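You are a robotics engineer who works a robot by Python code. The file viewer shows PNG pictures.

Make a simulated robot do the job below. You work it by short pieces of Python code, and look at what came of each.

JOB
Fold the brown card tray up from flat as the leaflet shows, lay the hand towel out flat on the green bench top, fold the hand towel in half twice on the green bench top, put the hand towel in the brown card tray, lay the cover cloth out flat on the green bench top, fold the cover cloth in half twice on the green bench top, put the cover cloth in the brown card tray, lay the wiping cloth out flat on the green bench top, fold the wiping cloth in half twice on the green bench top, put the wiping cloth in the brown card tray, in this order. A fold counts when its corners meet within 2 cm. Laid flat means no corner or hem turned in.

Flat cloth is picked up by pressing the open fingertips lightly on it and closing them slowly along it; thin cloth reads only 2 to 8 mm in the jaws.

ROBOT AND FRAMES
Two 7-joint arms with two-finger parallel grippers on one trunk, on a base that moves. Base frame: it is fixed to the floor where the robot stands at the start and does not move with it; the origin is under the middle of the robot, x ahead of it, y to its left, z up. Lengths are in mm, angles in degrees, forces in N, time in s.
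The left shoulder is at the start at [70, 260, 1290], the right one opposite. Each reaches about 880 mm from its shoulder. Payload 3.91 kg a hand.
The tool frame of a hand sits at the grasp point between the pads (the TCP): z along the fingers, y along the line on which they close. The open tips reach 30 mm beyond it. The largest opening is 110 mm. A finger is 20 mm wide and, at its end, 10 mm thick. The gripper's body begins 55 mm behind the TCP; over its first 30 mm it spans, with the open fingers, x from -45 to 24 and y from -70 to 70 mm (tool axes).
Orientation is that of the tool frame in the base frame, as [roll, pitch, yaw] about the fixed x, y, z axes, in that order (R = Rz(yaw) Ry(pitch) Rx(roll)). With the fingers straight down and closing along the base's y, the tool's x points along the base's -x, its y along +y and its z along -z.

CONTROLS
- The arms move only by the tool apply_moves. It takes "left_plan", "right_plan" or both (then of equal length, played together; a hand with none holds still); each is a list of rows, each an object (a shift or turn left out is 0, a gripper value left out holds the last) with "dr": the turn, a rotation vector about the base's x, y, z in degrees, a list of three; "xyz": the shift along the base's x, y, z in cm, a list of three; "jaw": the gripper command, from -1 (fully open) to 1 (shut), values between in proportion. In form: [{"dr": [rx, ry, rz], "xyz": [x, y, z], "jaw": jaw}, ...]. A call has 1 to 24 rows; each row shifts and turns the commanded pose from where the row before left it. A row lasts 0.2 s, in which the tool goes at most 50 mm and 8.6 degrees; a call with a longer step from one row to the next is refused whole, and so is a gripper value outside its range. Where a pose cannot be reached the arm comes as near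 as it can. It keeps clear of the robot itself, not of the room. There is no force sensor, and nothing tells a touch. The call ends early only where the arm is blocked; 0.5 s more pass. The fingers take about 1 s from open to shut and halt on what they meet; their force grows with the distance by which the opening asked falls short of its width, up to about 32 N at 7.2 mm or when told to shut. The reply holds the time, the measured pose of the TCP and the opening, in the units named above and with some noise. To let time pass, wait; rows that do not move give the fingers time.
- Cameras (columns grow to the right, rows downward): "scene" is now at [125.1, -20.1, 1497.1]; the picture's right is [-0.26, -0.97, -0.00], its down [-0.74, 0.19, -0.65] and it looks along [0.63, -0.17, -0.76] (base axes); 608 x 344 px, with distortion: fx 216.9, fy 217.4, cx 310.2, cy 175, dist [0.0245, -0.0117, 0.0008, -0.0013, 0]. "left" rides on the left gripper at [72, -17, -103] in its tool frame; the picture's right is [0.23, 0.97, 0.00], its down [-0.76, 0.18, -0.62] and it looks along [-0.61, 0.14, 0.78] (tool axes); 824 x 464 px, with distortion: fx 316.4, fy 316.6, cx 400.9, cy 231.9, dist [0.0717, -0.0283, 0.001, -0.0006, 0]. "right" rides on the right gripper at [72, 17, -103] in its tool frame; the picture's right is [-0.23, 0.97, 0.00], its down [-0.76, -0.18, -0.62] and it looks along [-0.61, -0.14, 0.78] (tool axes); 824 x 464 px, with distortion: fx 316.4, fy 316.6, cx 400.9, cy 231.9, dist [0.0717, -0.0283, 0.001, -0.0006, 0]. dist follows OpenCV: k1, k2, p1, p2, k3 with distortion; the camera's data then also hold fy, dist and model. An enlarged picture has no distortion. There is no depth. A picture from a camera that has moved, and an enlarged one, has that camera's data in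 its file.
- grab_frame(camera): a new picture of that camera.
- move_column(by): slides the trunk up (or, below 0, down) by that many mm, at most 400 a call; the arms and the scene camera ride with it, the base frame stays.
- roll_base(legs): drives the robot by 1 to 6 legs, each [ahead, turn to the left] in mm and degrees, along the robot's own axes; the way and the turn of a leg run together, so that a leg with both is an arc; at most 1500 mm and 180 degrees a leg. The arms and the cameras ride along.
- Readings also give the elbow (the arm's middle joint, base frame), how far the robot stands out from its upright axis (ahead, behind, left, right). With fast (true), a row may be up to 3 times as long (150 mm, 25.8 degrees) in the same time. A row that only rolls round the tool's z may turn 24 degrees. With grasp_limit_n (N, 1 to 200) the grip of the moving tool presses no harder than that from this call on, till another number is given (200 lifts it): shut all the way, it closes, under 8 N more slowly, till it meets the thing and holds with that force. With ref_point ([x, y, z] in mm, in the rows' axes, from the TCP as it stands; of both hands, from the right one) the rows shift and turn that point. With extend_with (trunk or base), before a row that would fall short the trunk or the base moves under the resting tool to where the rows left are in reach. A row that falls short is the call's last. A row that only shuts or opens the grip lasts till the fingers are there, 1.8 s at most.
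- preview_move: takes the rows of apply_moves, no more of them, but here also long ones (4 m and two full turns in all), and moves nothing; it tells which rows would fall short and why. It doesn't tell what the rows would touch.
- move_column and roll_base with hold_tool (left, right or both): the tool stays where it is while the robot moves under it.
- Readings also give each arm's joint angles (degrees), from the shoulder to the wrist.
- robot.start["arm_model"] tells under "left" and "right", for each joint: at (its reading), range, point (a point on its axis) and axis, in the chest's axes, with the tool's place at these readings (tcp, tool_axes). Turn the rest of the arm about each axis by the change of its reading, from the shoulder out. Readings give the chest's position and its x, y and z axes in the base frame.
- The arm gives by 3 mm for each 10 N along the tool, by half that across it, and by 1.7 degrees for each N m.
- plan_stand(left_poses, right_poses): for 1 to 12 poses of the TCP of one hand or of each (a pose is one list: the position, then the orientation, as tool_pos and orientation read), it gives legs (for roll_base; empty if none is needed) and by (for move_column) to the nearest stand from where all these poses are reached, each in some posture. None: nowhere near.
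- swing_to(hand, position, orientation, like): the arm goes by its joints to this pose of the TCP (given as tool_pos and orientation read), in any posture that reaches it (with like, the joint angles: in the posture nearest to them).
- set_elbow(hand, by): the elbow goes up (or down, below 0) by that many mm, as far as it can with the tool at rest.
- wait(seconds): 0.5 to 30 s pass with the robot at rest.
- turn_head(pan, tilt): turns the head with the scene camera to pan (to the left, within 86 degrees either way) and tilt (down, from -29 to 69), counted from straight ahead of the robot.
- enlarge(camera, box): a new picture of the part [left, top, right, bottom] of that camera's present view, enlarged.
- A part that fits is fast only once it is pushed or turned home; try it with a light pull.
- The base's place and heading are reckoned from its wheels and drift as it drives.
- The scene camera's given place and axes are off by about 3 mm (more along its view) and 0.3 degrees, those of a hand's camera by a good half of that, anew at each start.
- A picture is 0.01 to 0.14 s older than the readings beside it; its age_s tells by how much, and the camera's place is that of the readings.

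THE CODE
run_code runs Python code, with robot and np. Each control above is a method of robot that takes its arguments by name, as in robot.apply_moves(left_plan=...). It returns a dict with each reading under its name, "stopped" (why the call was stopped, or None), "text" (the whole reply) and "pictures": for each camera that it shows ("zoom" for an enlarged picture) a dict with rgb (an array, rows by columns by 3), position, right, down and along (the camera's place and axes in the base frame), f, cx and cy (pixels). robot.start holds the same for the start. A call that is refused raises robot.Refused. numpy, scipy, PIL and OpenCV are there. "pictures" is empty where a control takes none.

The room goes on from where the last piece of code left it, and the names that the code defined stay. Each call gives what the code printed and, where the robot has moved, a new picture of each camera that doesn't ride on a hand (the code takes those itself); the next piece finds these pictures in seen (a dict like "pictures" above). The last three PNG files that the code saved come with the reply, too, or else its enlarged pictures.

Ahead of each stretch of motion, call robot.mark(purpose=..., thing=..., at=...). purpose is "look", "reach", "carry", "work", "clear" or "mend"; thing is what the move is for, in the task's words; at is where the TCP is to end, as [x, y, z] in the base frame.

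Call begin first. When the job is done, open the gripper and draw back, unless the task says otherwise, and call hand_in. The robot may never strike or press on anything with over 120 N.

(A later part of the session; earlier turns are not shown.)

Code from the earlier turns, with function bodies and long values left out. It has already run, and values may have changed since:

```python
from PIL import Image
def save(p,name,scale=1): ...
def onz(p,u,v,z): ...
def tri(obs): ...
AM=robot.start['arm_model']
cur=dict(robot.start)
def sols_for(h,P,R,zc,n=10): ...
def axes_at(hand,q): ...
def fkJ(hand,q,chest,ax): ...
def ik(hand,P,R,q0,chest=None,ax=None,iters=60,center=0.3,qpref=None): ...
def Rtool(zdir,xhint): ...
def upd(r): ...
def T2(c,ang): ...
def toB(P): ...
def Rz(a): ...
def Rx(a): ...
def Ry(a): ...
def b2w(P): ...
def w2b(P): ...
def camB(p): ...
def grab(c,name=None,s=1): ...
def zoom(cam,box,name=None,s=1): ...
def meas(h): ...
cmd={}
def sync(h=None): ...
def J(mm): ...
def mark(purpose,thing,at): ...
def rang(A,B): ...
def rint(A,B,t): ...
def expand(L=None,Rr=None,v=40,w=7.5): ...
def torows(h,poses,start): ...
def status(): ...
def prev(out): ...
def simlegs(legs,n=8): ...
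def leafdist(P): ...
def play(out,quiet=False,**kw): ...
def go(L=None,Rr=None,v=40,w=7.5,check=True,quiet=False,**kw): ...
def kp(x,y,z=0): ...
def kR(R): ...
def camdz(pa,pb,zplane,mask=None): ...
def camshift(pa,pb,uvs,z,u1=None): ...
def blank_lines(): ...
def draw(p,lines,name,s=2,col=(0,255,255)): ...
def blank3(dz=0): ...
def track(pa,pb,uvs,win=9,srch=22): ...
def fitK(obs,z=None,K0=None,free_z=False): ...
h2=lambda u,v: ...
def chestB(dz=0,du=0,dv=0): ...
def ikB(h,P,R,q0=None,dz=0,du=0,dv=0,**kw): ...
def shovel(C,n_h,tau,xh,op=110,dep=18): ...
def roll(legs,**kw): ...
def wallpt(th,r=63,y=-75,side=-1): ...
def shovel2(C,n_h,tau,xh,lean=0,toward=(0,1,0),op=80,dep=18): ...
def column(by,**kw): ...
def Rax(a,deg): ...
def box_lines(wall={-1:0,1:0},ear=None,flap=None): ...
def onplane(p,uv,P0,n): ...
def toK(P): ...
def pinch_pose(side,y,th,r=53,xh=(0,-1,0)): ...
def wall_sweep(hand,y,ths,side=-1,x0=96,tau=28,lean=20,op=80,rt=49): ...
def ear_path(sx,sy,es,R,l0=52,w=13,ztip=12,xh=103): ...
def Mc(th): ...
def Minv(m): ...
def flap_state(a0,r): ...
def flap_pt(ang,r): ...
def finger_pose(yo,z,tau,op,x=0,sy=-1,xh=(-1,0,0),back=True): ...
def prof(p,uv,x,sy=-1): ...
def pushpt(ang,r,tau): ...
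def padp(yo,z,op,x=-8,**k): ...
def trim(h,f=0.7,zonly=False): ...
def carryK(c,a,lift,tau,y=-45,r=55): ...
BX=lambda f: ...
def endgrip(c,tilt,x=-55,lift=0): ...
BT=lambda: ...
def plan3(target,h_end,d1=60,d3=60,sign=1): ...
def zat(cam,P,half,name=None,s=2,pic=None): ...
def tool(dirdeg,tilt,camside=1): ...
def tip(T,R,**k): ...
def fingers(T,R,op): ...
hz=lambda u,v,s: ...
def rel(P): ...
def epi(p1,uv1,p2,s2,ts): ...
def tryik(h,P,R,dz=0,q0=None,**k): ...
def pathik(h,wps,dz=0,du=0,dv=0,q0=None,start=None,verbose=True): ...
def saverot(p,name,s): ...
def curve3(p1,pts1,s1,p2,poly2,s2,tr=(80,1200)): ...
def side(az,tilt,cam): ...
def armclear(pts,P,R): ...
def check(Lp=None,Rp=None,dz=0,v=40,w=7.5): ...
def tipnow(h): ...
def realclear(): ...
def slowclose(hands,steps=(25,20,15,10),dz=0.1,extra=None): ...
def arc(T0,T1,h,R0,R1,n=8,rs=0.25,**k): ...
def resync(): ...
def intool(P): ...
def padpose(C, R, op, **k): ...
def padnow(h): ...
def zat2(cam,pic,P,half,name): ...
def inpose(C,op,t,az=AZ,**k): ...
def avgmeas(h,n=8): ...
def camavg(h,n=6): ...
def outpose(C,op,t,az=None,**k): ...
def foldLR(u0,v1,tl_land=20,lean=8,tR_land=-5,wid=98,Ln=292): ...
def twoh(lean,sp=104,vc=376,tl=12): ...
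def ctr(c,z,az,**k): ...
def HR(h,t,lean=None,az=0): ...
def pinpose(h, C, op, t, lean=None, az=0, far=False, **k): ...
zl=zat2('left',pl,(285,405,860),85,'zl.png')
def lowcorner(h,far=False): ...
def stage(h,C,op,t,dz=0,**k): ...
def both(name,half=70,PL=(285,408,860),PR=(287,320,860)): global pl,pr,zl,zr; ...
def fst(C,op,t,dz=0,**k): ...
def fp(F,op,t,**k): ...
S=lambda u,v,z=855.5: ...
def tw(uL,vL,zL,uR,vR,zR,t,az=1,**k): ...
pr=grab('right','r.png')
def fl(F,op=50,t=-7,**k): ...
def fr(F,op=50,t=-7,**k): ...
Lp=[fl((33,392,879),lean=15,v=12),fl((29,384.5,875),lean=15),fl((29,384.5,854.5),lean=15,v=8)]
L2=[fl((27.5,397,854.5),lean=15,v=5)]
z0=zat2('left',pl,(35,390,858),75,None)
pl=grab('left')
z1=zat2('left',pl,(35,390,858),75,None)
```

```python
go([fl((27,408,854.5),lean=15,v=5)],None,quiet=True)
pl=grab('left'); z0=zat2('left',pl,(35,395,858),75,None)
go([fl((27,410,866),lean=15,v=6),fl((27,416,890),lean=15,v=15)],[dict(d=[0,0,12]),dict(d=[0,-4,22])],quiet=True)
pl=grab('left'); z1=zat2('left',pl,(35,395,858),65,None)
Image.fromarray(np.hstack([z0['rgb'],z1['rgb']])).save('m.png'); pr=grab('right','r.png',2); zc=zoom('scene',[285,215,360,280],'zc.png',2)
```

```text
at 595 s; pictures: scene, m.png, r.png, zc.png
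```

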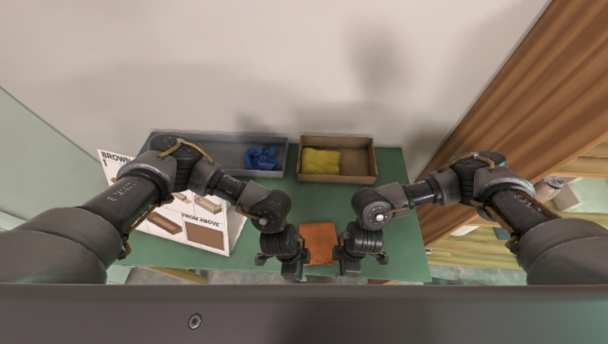

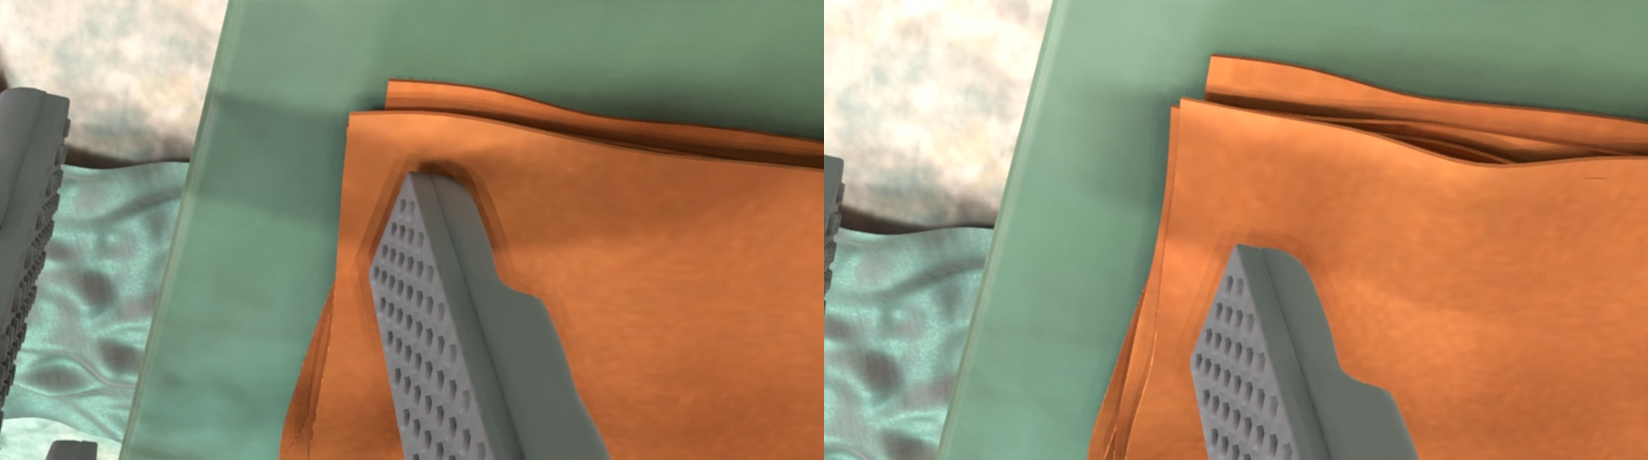

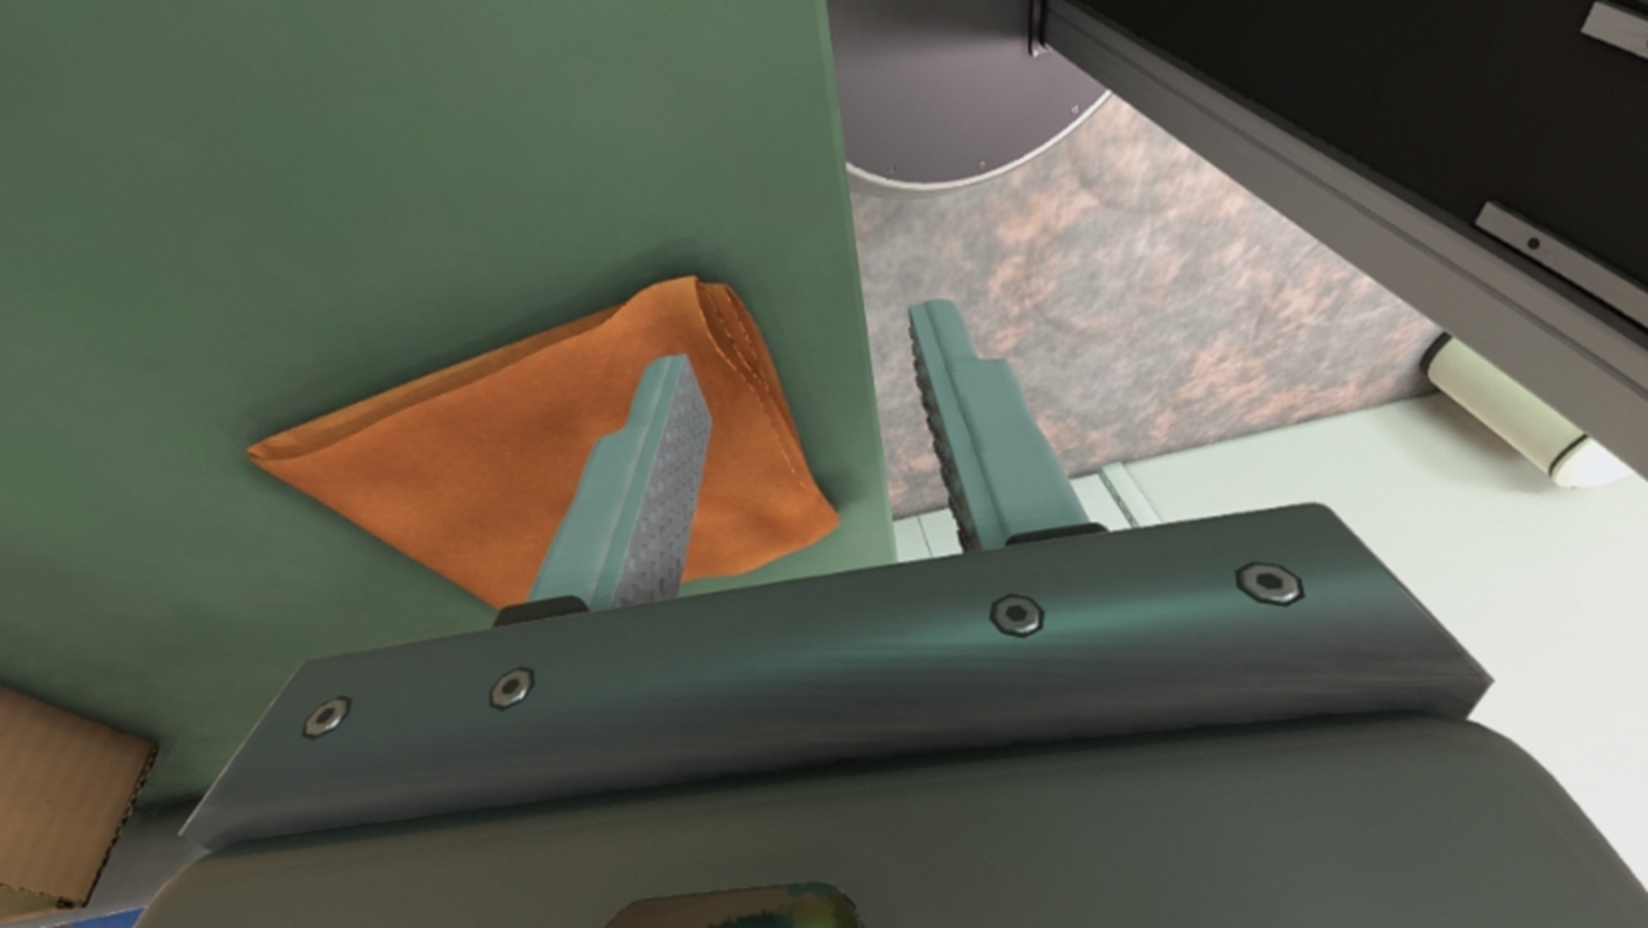

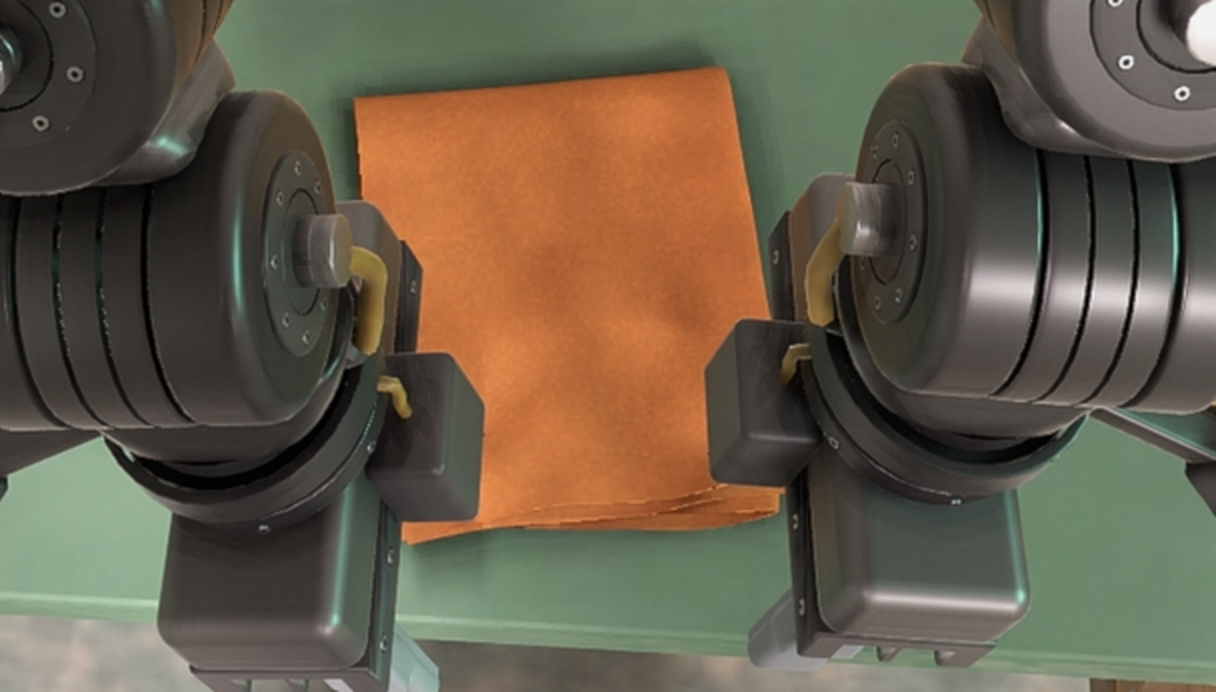

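```python
S=lambda u,v,z=855.5:onz(zc,*hz(u,v,2),z).round(1)
print('crease',S(355,98,858),S(540,84,860),S(726,68,860),'hem right',S(778,490,862),S(777,514,857),'corner',S(410,544,862))
print('L4',onz(z1,386,55,852).round(1),'L1',tri([(z1,357,97),(zc,*hz(404,540,2))]),'L2',tri([(z1,347,107),(zc,*hz(410,544,2))]))
print('spine ends R',tri([(pr,695/2,277/2),(zc,*hz(778,489,2))]),tri([(pr,727/2,285/2),(zc,*hz(777,514,2))]))
Cc=S(540,84,860)
def rpose(C,op,t,az=6,far=False,**k):
    R=side(az,t,-1); d=np.array([np.cos(np.radians(az)),np.sin(np.radians(az)),0]); yh=R[:,1]*np.sign(R[:,1]@d); k.setdefault('j',J(op))
    return tip(np.array(C,float)+yh*op/2*(-1 if far else 1),R,**k)
C0=np.array([Cc[0]-35,Cc[1]-3.5,850.0])
Lp=[dict(p=[60,450,990],R=rint(cmd['left'][1],tool(10,15),0.1)),dict(p=[190,490,1120],R=rint(cmd['left'][1],tool(10,15),0.55)),dict(p=[290,540,1200],R=tool(10,15),j=J(30))]
Rp=[dict(d=[20,0,10]),rpose(C0+[-20,-20,45],40,-2),rpose(C0+[0,0,35],40,-2)]
check(Lp,Rp)
```

```text
crease [160.5 435.9 858. ] [167.5 372.9 860. ] [176.  309.2 860. ] hem right [ 38.3 295.2 862. ] [ 32.2 295.1 857. ] corner [ 17.6 408.5 862. ]
L4 [ 21.  419.2 852. ] L1 (array([ 19.8, 410.9, 852. ]), [0.7, 0.7]) L2 (array([ 18.8, 408.9, 852.3]), [0.6, 0.6])
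spine ends R (array([ 39.5, 294.7, 857.8]), [0.0, 0.0]) (array([ 31.3, 295.9, 863.2]), [0.3, 0.3])
left rows 15 err 0 margin 17 leaf 75 shelf 606 bodyz 986 q [111, 16, -116, 109, -67, -2, 8] elb [ 164.  736. 1548.]
right rows 15 err 0 margin 15 leaf 213 shelf 159 bodyz 966 q [67, 1, -111, 87, -68, -20, 82] elb [ 184.  157. 1270.]
every row is in reach
at 595 s; pictures: scene
```

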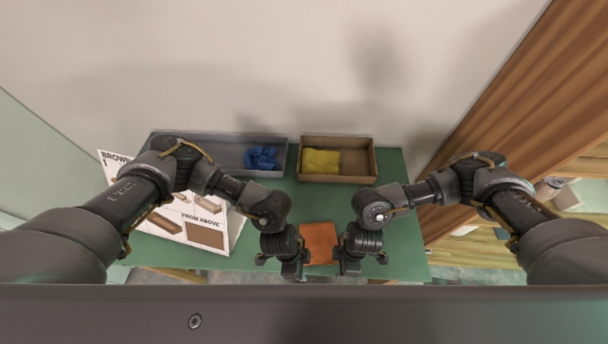

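```python
mark('reach','cover cloth crease',rpose(C0,40,-2)['p'])
go(Lp,Rp,quiet=True); status()
pr=grab('right','r.png'); zr=zat2('right',pr,(160,370,858),75,'zr.png'); zc=zoom('scene',[285,215,360,280],'zc.png',2)
```

```text
left at [ 291.3  539.  1196. ] err [ 1.3 -1.  -4. ] ang 0.2 open 30.4 q [110, 17, -115, 108, -68, -2, 7] elb [ 166.  736. 1541.]
right at [152.9 371.1 911.2] err [-0.5 -0.5 -3.1] ang 0.3 open 39.9 q [66, 2, -108, 86, -69, -21, 80] elb [ 180.  153. 1263.]
at 599 s; pictures: scene, r.png, zr.png, zc.png
```

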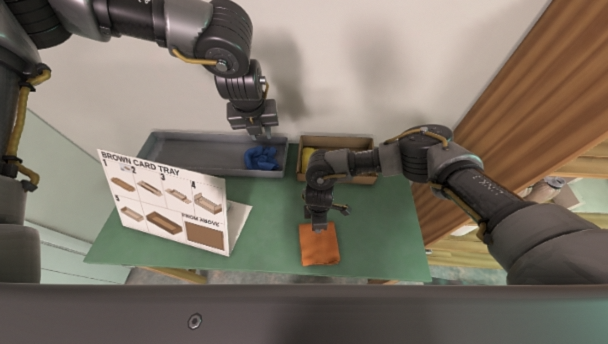

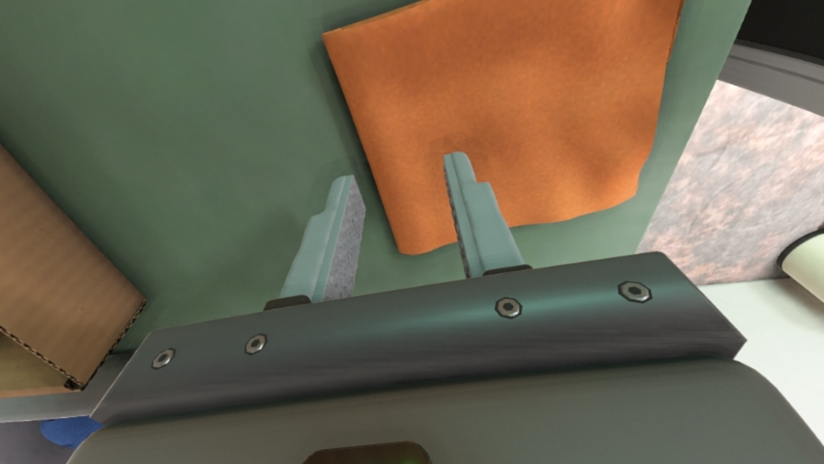

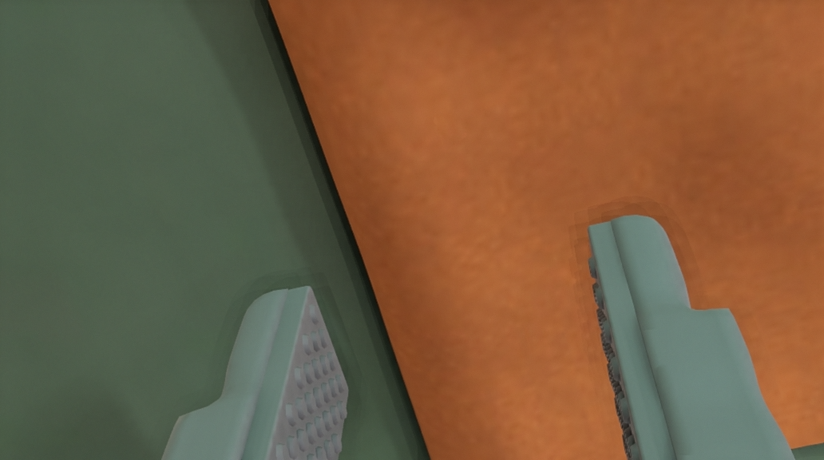

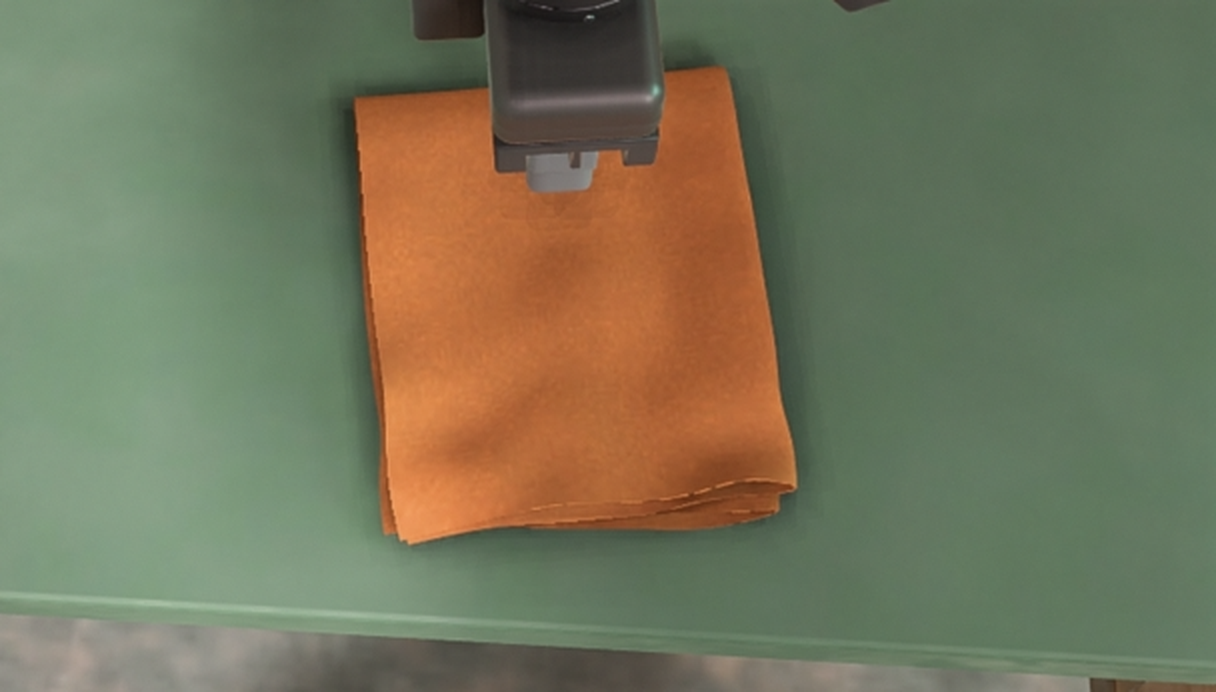

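```python
print('edge',[onz(zr,*q,859).round(1).tolist() for q in[(300,85),(350,225),(385,330),(428,450)]])
p,R=meas('right'); yh=R[:,1]*np.sign(R[0,1]); T=p+R[:,2]*30; print('far pad model',(T+yh*20+R[:,0]*9).round(1),'seen',onz(zr,310,287,T[2]-0.7).round(1))
cmd['right'][0][2]-=2.6; cmd['left'][0][2]-=3.2
C0=np.array([133.5,369.0,849.8])
go(None,[rpose(C0+[0,0,14],38,-1.8,v=14),rpose(C0,38,-1.8,v=6)],quiet=True); status()
pr=grab('right'); z0=zat2('right',pr,(152,370,856),70,None)
mark('carry','cover cloth',(490,214,885))
go(None,[rpose(C0,op,-2) for op in(34,30,26,22)],quiet=True,check=False); status()
pr=grab('right'); z1=zat2('right',pr,(152,370,856),70,None)
Image.fromarray(np.hstack([z0['rgb'],z1['rgb']])).save('m.png'); zc=zoom('scene',[285,215,360,280],'zc.png',2)
```

```text
edge [[173.2, 343.6, 859.0], [170.0, 367.4, 859.0], [167.6, 388.4, 859.0], [163.8, 416.9, 859.0]]
far pad model [172.7 364.3 880.5] seen [174.9 366.8 880.5]
left at [ 290.6  538.8 1196.8] err [ 0.6 -1.2  0. ] ang 0.3 open 30.4 q [110, 17, -115, 108, -68, -3, 7] elb [ 166.  736. 1541.]
right at [154.2 370.8 881.5] err [ 0.9 -0.2  2.3] ang 0.1 open 37.8 q [63, 1, -110, 80, -66, -22, 76] elb [ 170.  159. 1245.]
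left at [ 290.4  539.1 1195.3] err [ 0.4 -0.9 -1.5] ang 0.2 open 30.4 q [110, 17, -115, 108, -68, -3, 7] elb [ 166.  736. 1541.]
right at [146.4 371.1 881.2] err [0.9 0.9 1.8] ang 0.3 open 21.2 q [63, 1, -111, 82, -65, -22, 77] elb [ 167.  158. 1246.]
at 601 s; pictures: scene, m.png, zc.png
```

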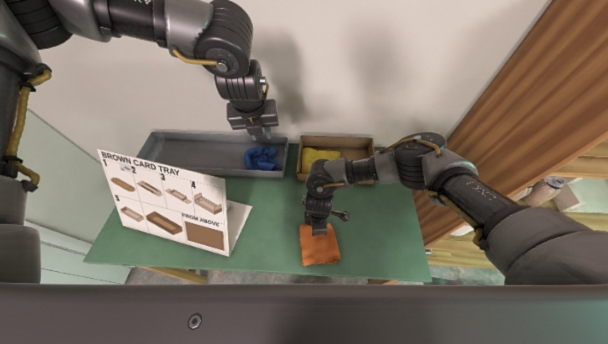

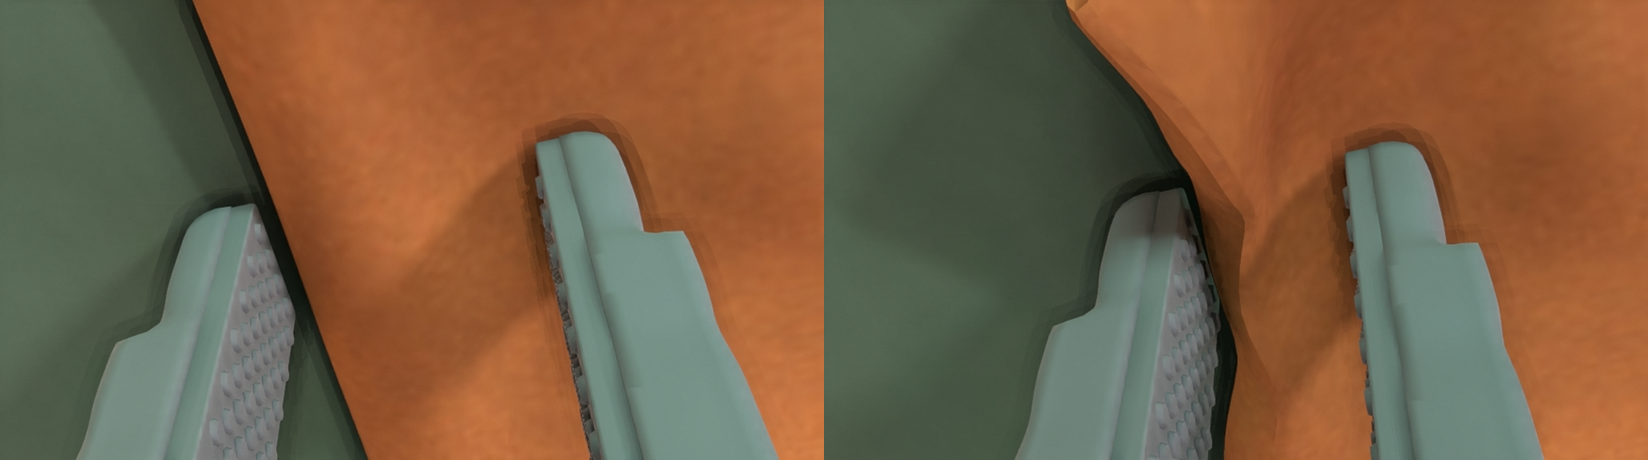

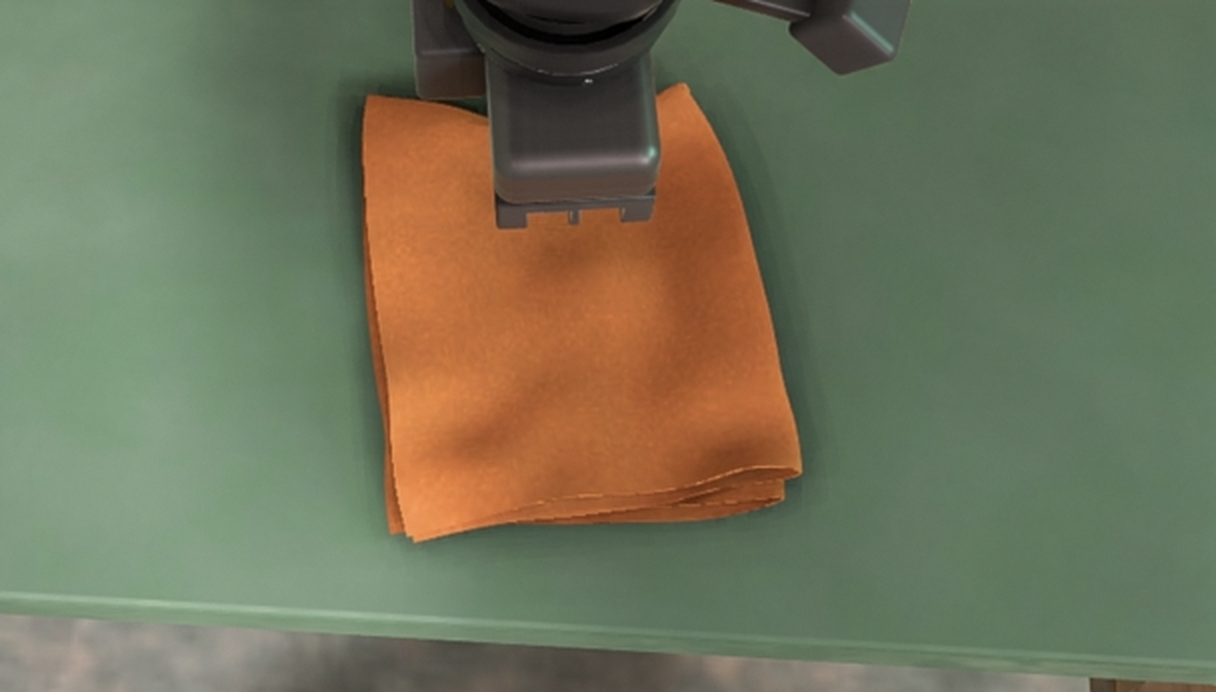

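```python
go(None,[rpose(C0,18,-2),rpose(C0,14,-2),rpose(C0+[1,0,0.7],10,-2),rpose(C0+[2,0,1.5],5,-2,j=1,n=3)],quiet=True,check=False); status()
T0=tipnow('right'); print(T0)
W=[tip(T0+[-8,0,25],side(6,0,-1),v=12),tip((125,362,965),side(5,5,-1),v=25),tip((160,335,1020),side(4,10,-1),v=25)]
check(None,W); go(None,W,quiet=True); status()
pr=grab('right','r.png'); zc=zoom('scene',[275,165,375,255],'zc.png',2); pl=grab('left','l.png')
```

```text
left at [ 290.4  539.  1195.3] err [ 0.4 -1.  -1.5] ang 0.2 open 30.4 q [110, 17, -115, 108, -68, -3, 7] elb [ 166.  736. 1541.]
right at [139.9 369.4 882.7] err [0.9 0.  1.5] ang 0.2 open 2.8 q [63, 1, -112, 83, -66, -23, 79] elb [ 171.  156. 1245.]
[138.  369.3 851.2]
right rows 10 err 0 margin 11 leaf 218 shelf 270 bodyz 943 q [89, 2, -116, 118, -70, -22, 113] elb [ 217.  148. 1409.]
every row is in reach
left at [ 290.5  538.8 1195.3] err [ 0.5 -1.2 -1.5] ang 0.2 open 30.4 q [111, 16, -117, 108, -66, -2, 8] elb [ 165.  736. 1548.]
right at [ 155.3  333.4 1050.5] err [ 0.5 -1.3  1. ] ang 0.1 open 2.8 q [90, 3, -117, 119, -70, -22, 113] elb [ 218.  147. 1413.]
at 607 s; pictures: scene, r.png, zc.png, l.png
```

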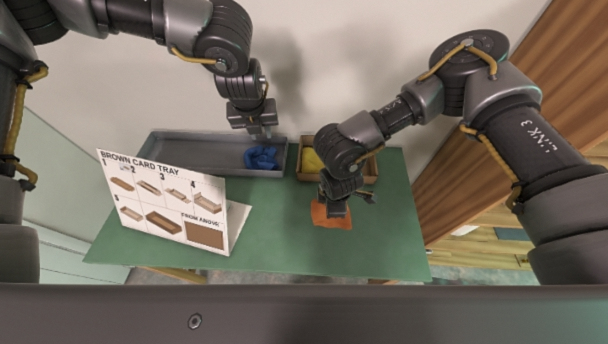

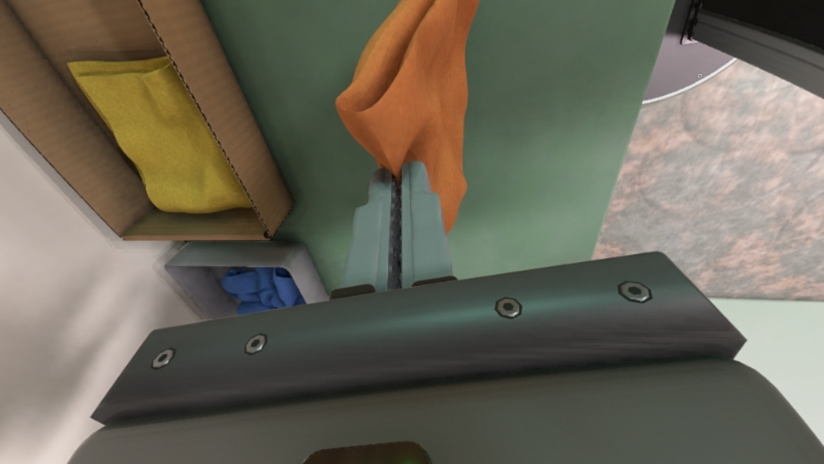

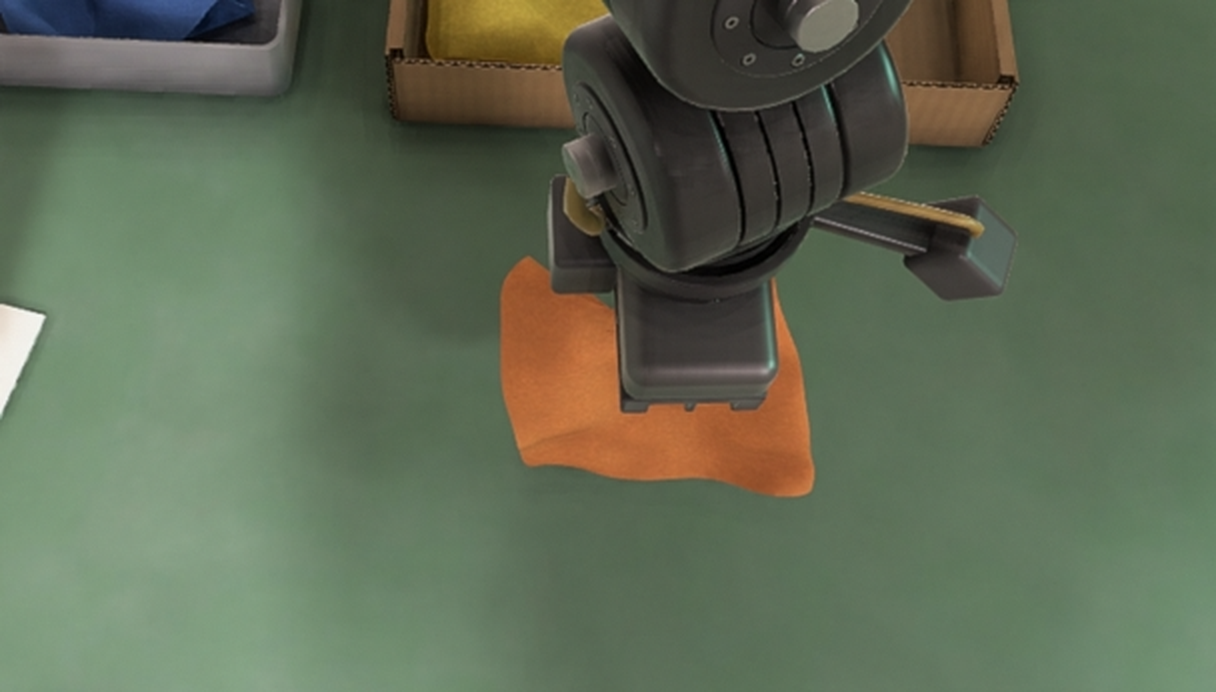

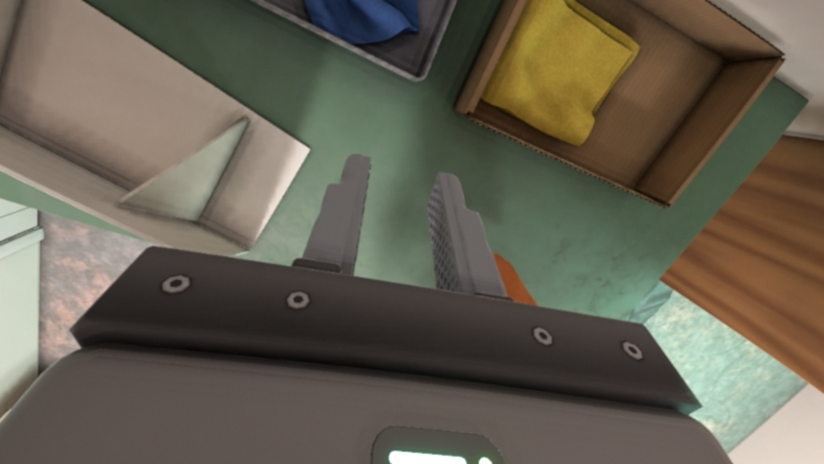

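```python
def simpath(h,poses,du=0,dz=0,q=None):
    q=np.array(cur[h+'_joint angles'],float) if q is None else q; rg=np.array(AM[h]['range'])
    for w in poses:
        for k in range(3): q,e,pts=ikB(h,w['p'],w['R'],q0=q,du=du,dz=dz,iters=15)
        print((w['p']+w['R'][:,2]*30).round(),'err %.0f margin %.0f'%(e,np.minimum(q-rg[:,0],rg[:,1]-q).min()),'leaf %.0f shelf %.0f bodyz %.0f'%armclear(pts,w['p'],w['R']),q.round().astype(int).tolist(),'elb',pts[3].round())
    return q
q=simpath('right',[tip((210,275,1045),side(2,14,-1)),tip((258,214,1060),side(0,18,-1))])
q=simpath('right',[tip((373,214,1060),side(0,18,-1)),tip((378,214,970),side(0,18,-1)),tip((435,214,912),side(0,20,-1)),tip((492,214,857),side(0,22,-1)),tip((470,214,980),side(0,22,-1))],du=115,q=q)
```

```text
[ 210.  275. 1045.] err 0 margin 16 leaf 313 shelf 202 bodyz 1111 [94, 13, -118, 121, -68, -23, 106] elb [ 217.   78. 1438.]
[ 258.  214. 1060.] err 0 margin 16 leaf 374 shelf 127 bodyz 1119 [95, 25, -116, 120, -68, -26, 95] elb [ 200.    3. 1441.]
[ 373.  214. 1060.] err 0 margin 15 leaf 383 shelf 127 bodyz 1119 [95, 25, -116, 120, -69, -26, 95] elb [ 315.    3. 1440.]
[378. 214. 970.] err 0 margin 18 leaf 387 shelf 117 bodyz 1029 [78, 27, -110, 108, -66, -36, 82] elb [ 303.   -7. 1342.]
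[435. 214. 912.] err 0 margin 26 leaf 415 shelf 117 bodyz 968 [66, 27, -99, 90, -58, -39, 57] elb [ 280.   -7. 1276.]
[492. 214. 857.] err 0 margin 38 leaf 454 shelf 146 bodyz 910 [57, 22, -90, 68, -46, -37, 34] elb [ 264.   22. 1228.]
[470. 214. 980.] err 0 margin 17 leaf 414 shelf 115 bodyz 1033 [71, 27, -93, 91, -67, -37, 60] elb [ 292.   -9. 1310.]
at 607 s; pictures: none, as the robot has not moved
```

```python
go(None,[tip((210,275,1045),side(2,14,-1),v=30),tip((258,212,1060),side(0,18,-1),v=30)],quiet=True)
pre={h:(cmd[h][0]-meas(h)[0]) for h in cmd}
roll([[115,0]]); sync(); status(); realclear()
ps=grab('scene','s.png',2); pr=grab('right','r.png'); pl=grab('left','l.png')
```

```text
None [310.6, 18.7, -11.6] [-123.8  381.4 1429.2]
left at [ 409.2  544.5 1196.5] err [0. 0. 0.] ang 0.0 open 30.4 q [111, 16, -117, 108, -66, -2, 8] elb [ 285.  741. 1547.]
right at [ 366.5  217.4 1087.7] err [0. 0. 0.] ang 0.0 open 2.8 q [96, 24, -119, 120, -66, -26, 96] elb [ 319.    9. 1450.]
left leaf/shelf/bodyz [ 196.  666. 1238.]
right leaf/shelf/bodyz [ 380.  136. 1118.]
at 612 s; pictures: scene, s.png, r.png, l.png
```

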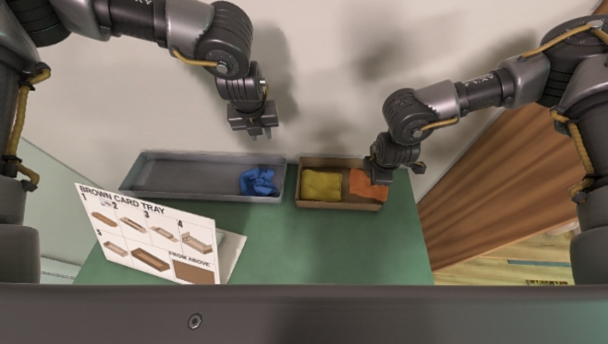

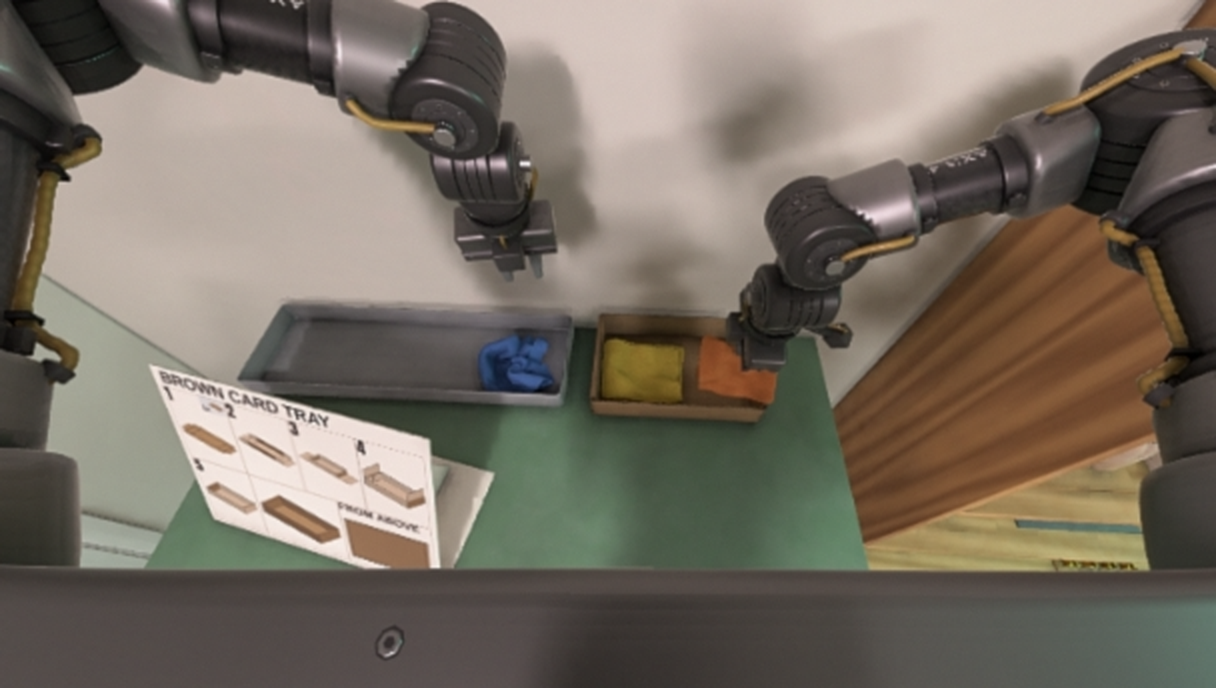

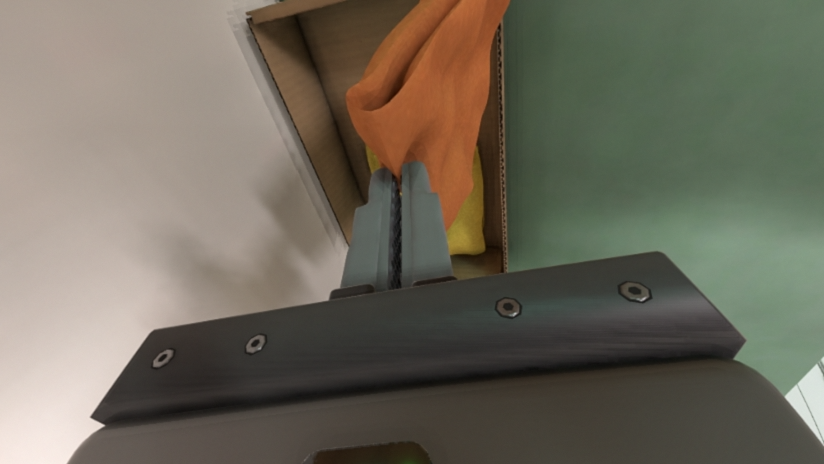

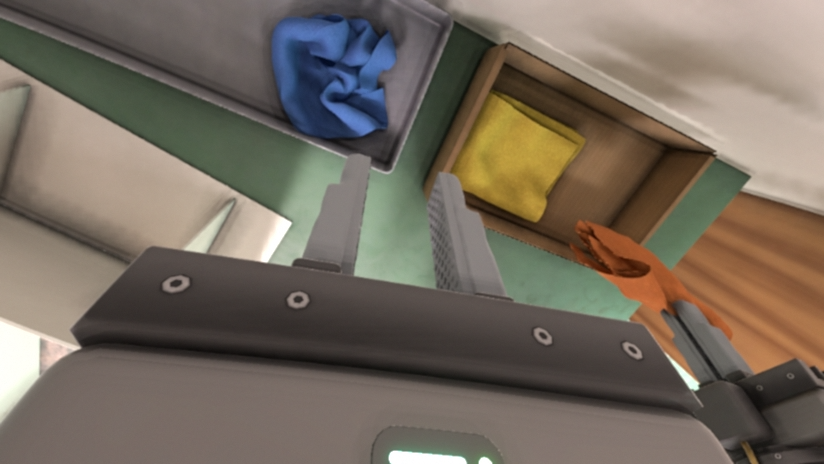

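```python
zl=zoom('left',[550,200,750,350],'zl.png'); zs=zoom('scene',[290,150,400,215],'zs.png',2)
S=lambda u,v,z:onz(zs,*hz(u,v,2),z).round(1)
```

```text
at 613 s; pictures: zl.png, zs.png
```

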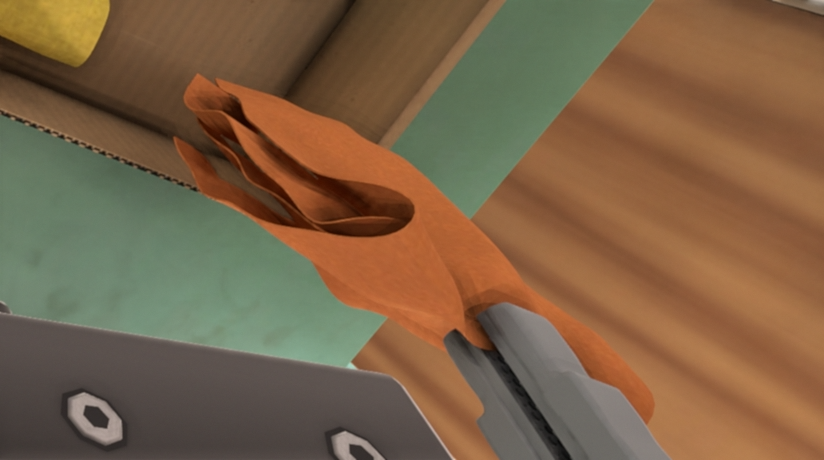

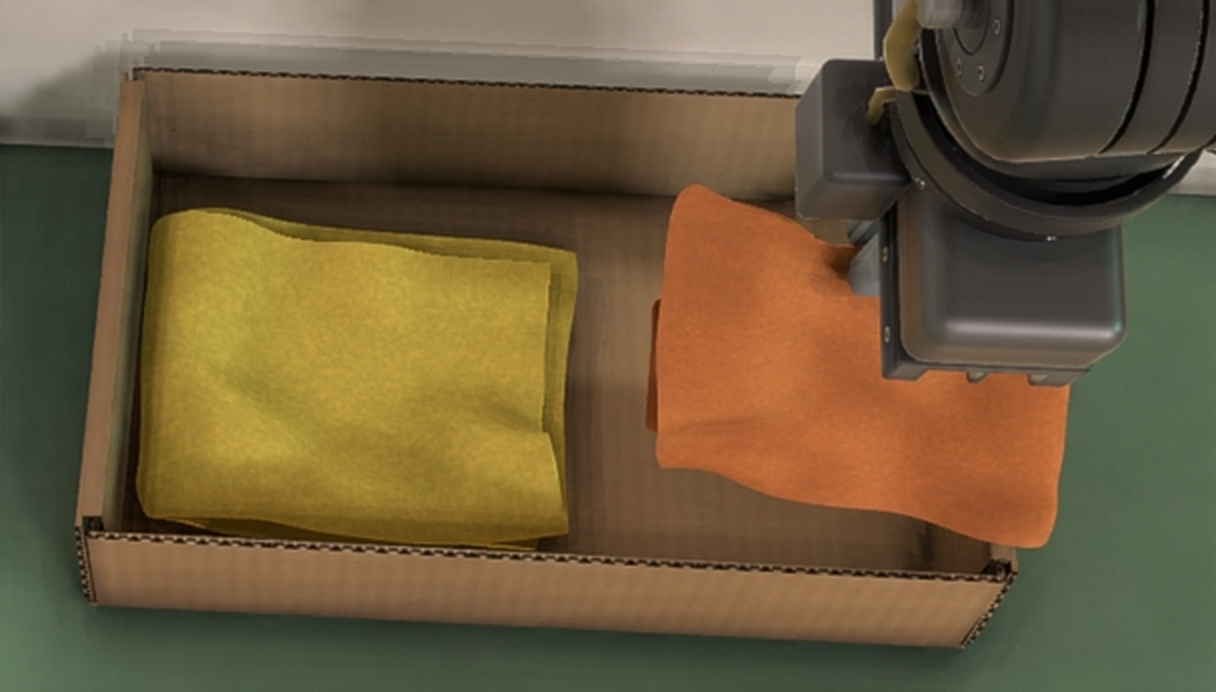

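```python
print('tray near wall top',S(90,533,919),S(1000,579,919),'far wall top',S(140,70,919),S(795,97,919),'right inner floor',S(918,525,855),'far floor',S(160,172,855),S(660,193,855))
print('towel right edge',S(577,255,858),S(568,530,858),S(550,262,872))
print('L1 corner',tri([(zl,175,138),(zs,*hz(660,466,2))]),'L4?',tri([(zl,218,79),(zs,*hz(648,428,2))]),tri([(zl,197,74),(zs,*hz(648,428,2))]))
print('spine corner',tri([(zl,350,307),(zs,*hz(1040,545,2))]),'upper left',tri([(zl,413,212),(zs,*hz(692,185,2))]))
print('L cam tray',onz(pl,717,152,917).round(1),onz(pl,667,148,853).round(1),onz(pl,506,44,917).round(1))
print(tipnow('right'))
```

```text
tray near wall top [345.6 453.  919. ] [342.  146.7 919. ] far wall top [544.4 449.4 919. ] [542.4 197.8 919. ] right inner floor [394.1 152.4 855. ] far floor [541.8 443.3 855. ] [540.3 239.7 855. ]
towel right edge [506.7 274.9 858. ] [384.8 282.5 858. ] [493.6 287.6 872. ]
L1 corner (array([368.2, 262.9, 938.8]), [1.3, 1.3]) L4? (array([394. , 259.5, 928.1]), [5.0, 5.0]) (array([393.9, 261.4, 922.4]), [1.1, 1.1])
spine corner (array([331.1, 149.4, 960.7]), [3.6, 3.6]) upper left (array([ 399.8,  269.6, 1057.1]), [1.5, 1.5])
L cam tray [542.4 147.1 917. ] [534.1 153.3 853. ] [542.7 457.8 917. ]
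[ 375.9  217.4 1059.2]
at 613 s; pictures: none, as the robot has not moved
```

```python
W=[tip((388,229,1052),side(15,18,-1),v=15),tip((386,229,1003),side(15,18,-1),v=15)]
check(None,W); go(None,W,quiet=True); status()
pl=grab('left'); zl=zat2('left',pl,(385,225,930),75,'zl.png'); zs=zoom('scene',[290,150,400,215],'zs.png',2); pr=grab('right','r.png')
```

```text
right rows 7 err 0 margin 19 leaf 385 shelf 107 bodyz 1062 q [82, 29, -110, 111, -63, -32, 65] elb [ 305.  -17. 1370.]
every row is in reach
left at [ 408.8  543.1 1197.1] err [-0.4 -1.4  0.6] ang 0.0 open 30.4 q [110, 16, -117, 108, -66, -3, 8] elb [ 285.  741. 1547.]
right at [ 374.3  227.6 1032. ] err [-2.7  1.   0.5] ang 0.3 open 2.8 q [88, 26, -120, 112, -54, -30, 68] elb [ 313.   -1. 1404.]
at 615 s; pictures: scene, zl.png, zs.png, r.png
```

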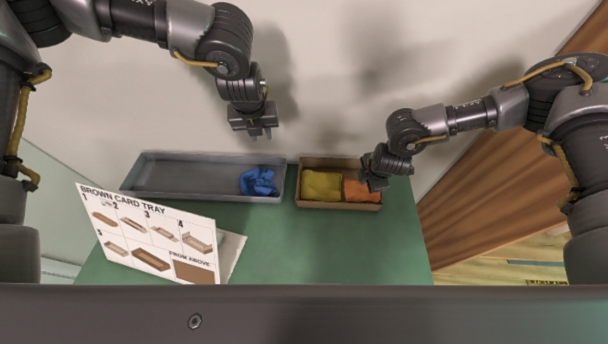

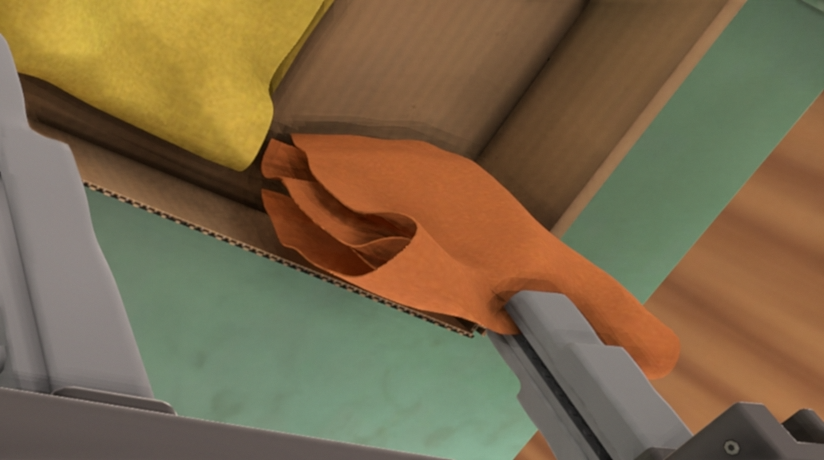

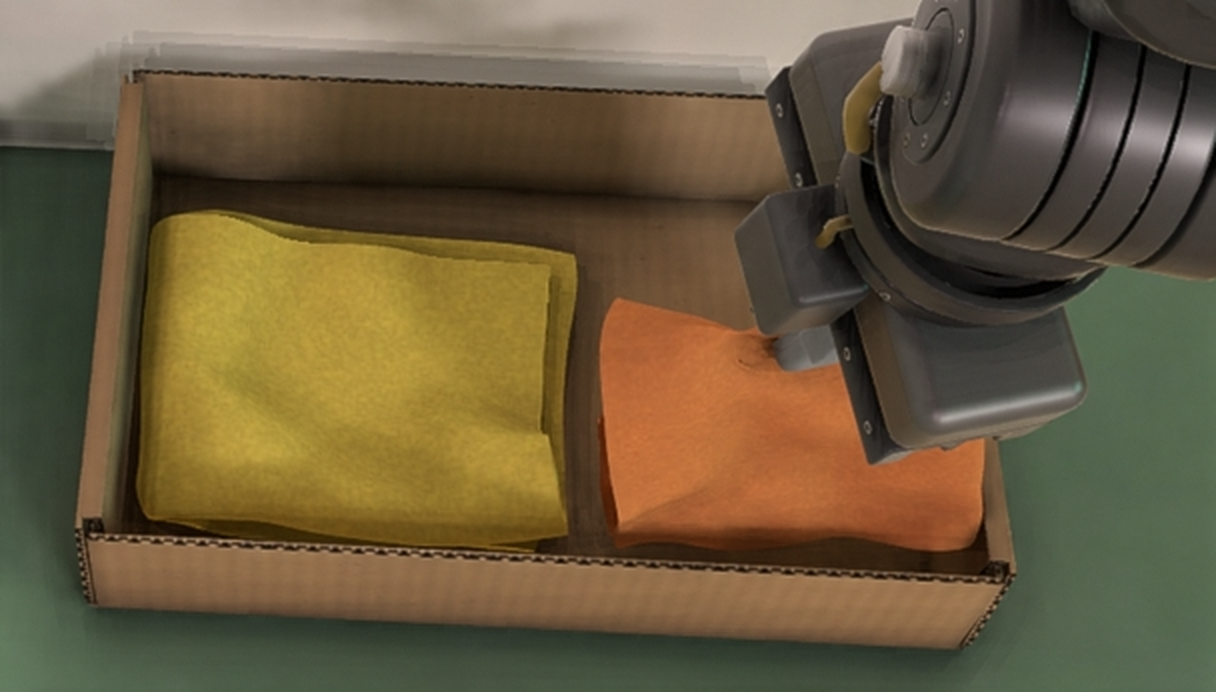

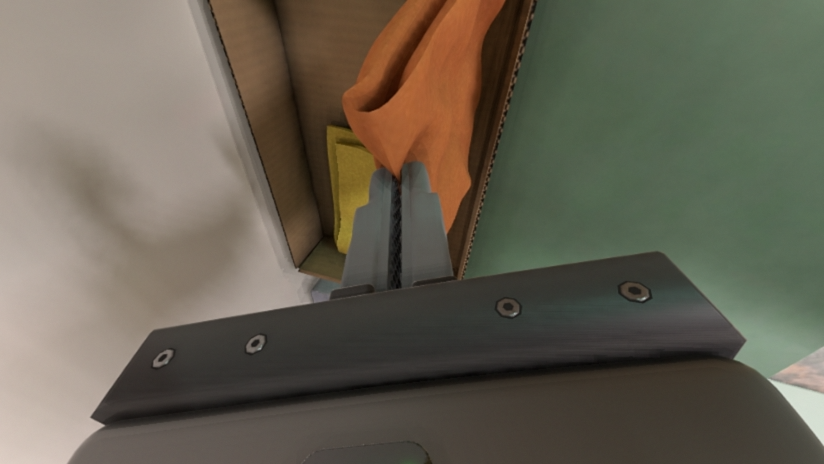

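```python
W=[tip((373,229,997),side(15,18,-1),v=12),tip((384,228,985),side(13,18,-1),v=10),tip((405,225,970),side(10,19,-1),v=14),tip((432,222,946),side(7,20,-1),v=16)]
check(None,W); go(None,W,quiet=True); status()
pl=grab('left'); zl=zat2('left',pl,(400,225,900),70,'zl.png'); zs=zoom('scene',[290,150,400,215],'zs.png',2); pr=grab('right','r.png')
```

```text
right rows 9 err 0 margin 22 leaf 390 shelf 108 bodyz 1002 q [70, 28, -102, 95, -58, -36, 55] elb [ 289.  -12. 1309.]
every row is in reach
left at [ 408.8  543.1 1197.2] err [-0.4 -1.4  0.7] ang 0.0 open 30.4 q [110, 16, -117, 108, -66, -3, 8] elb [ 281.  739. 1551.]
right at [420.8 221.9 974.3] err [-1.   1.2  0.1] ang 0.3 open 2.8 q [81, 24, -120, 97, -49, -31, 64] elb [ 314.   11. 1359.]
at 617 s; pictures: scene, zl.png, zs.png, r.png
```

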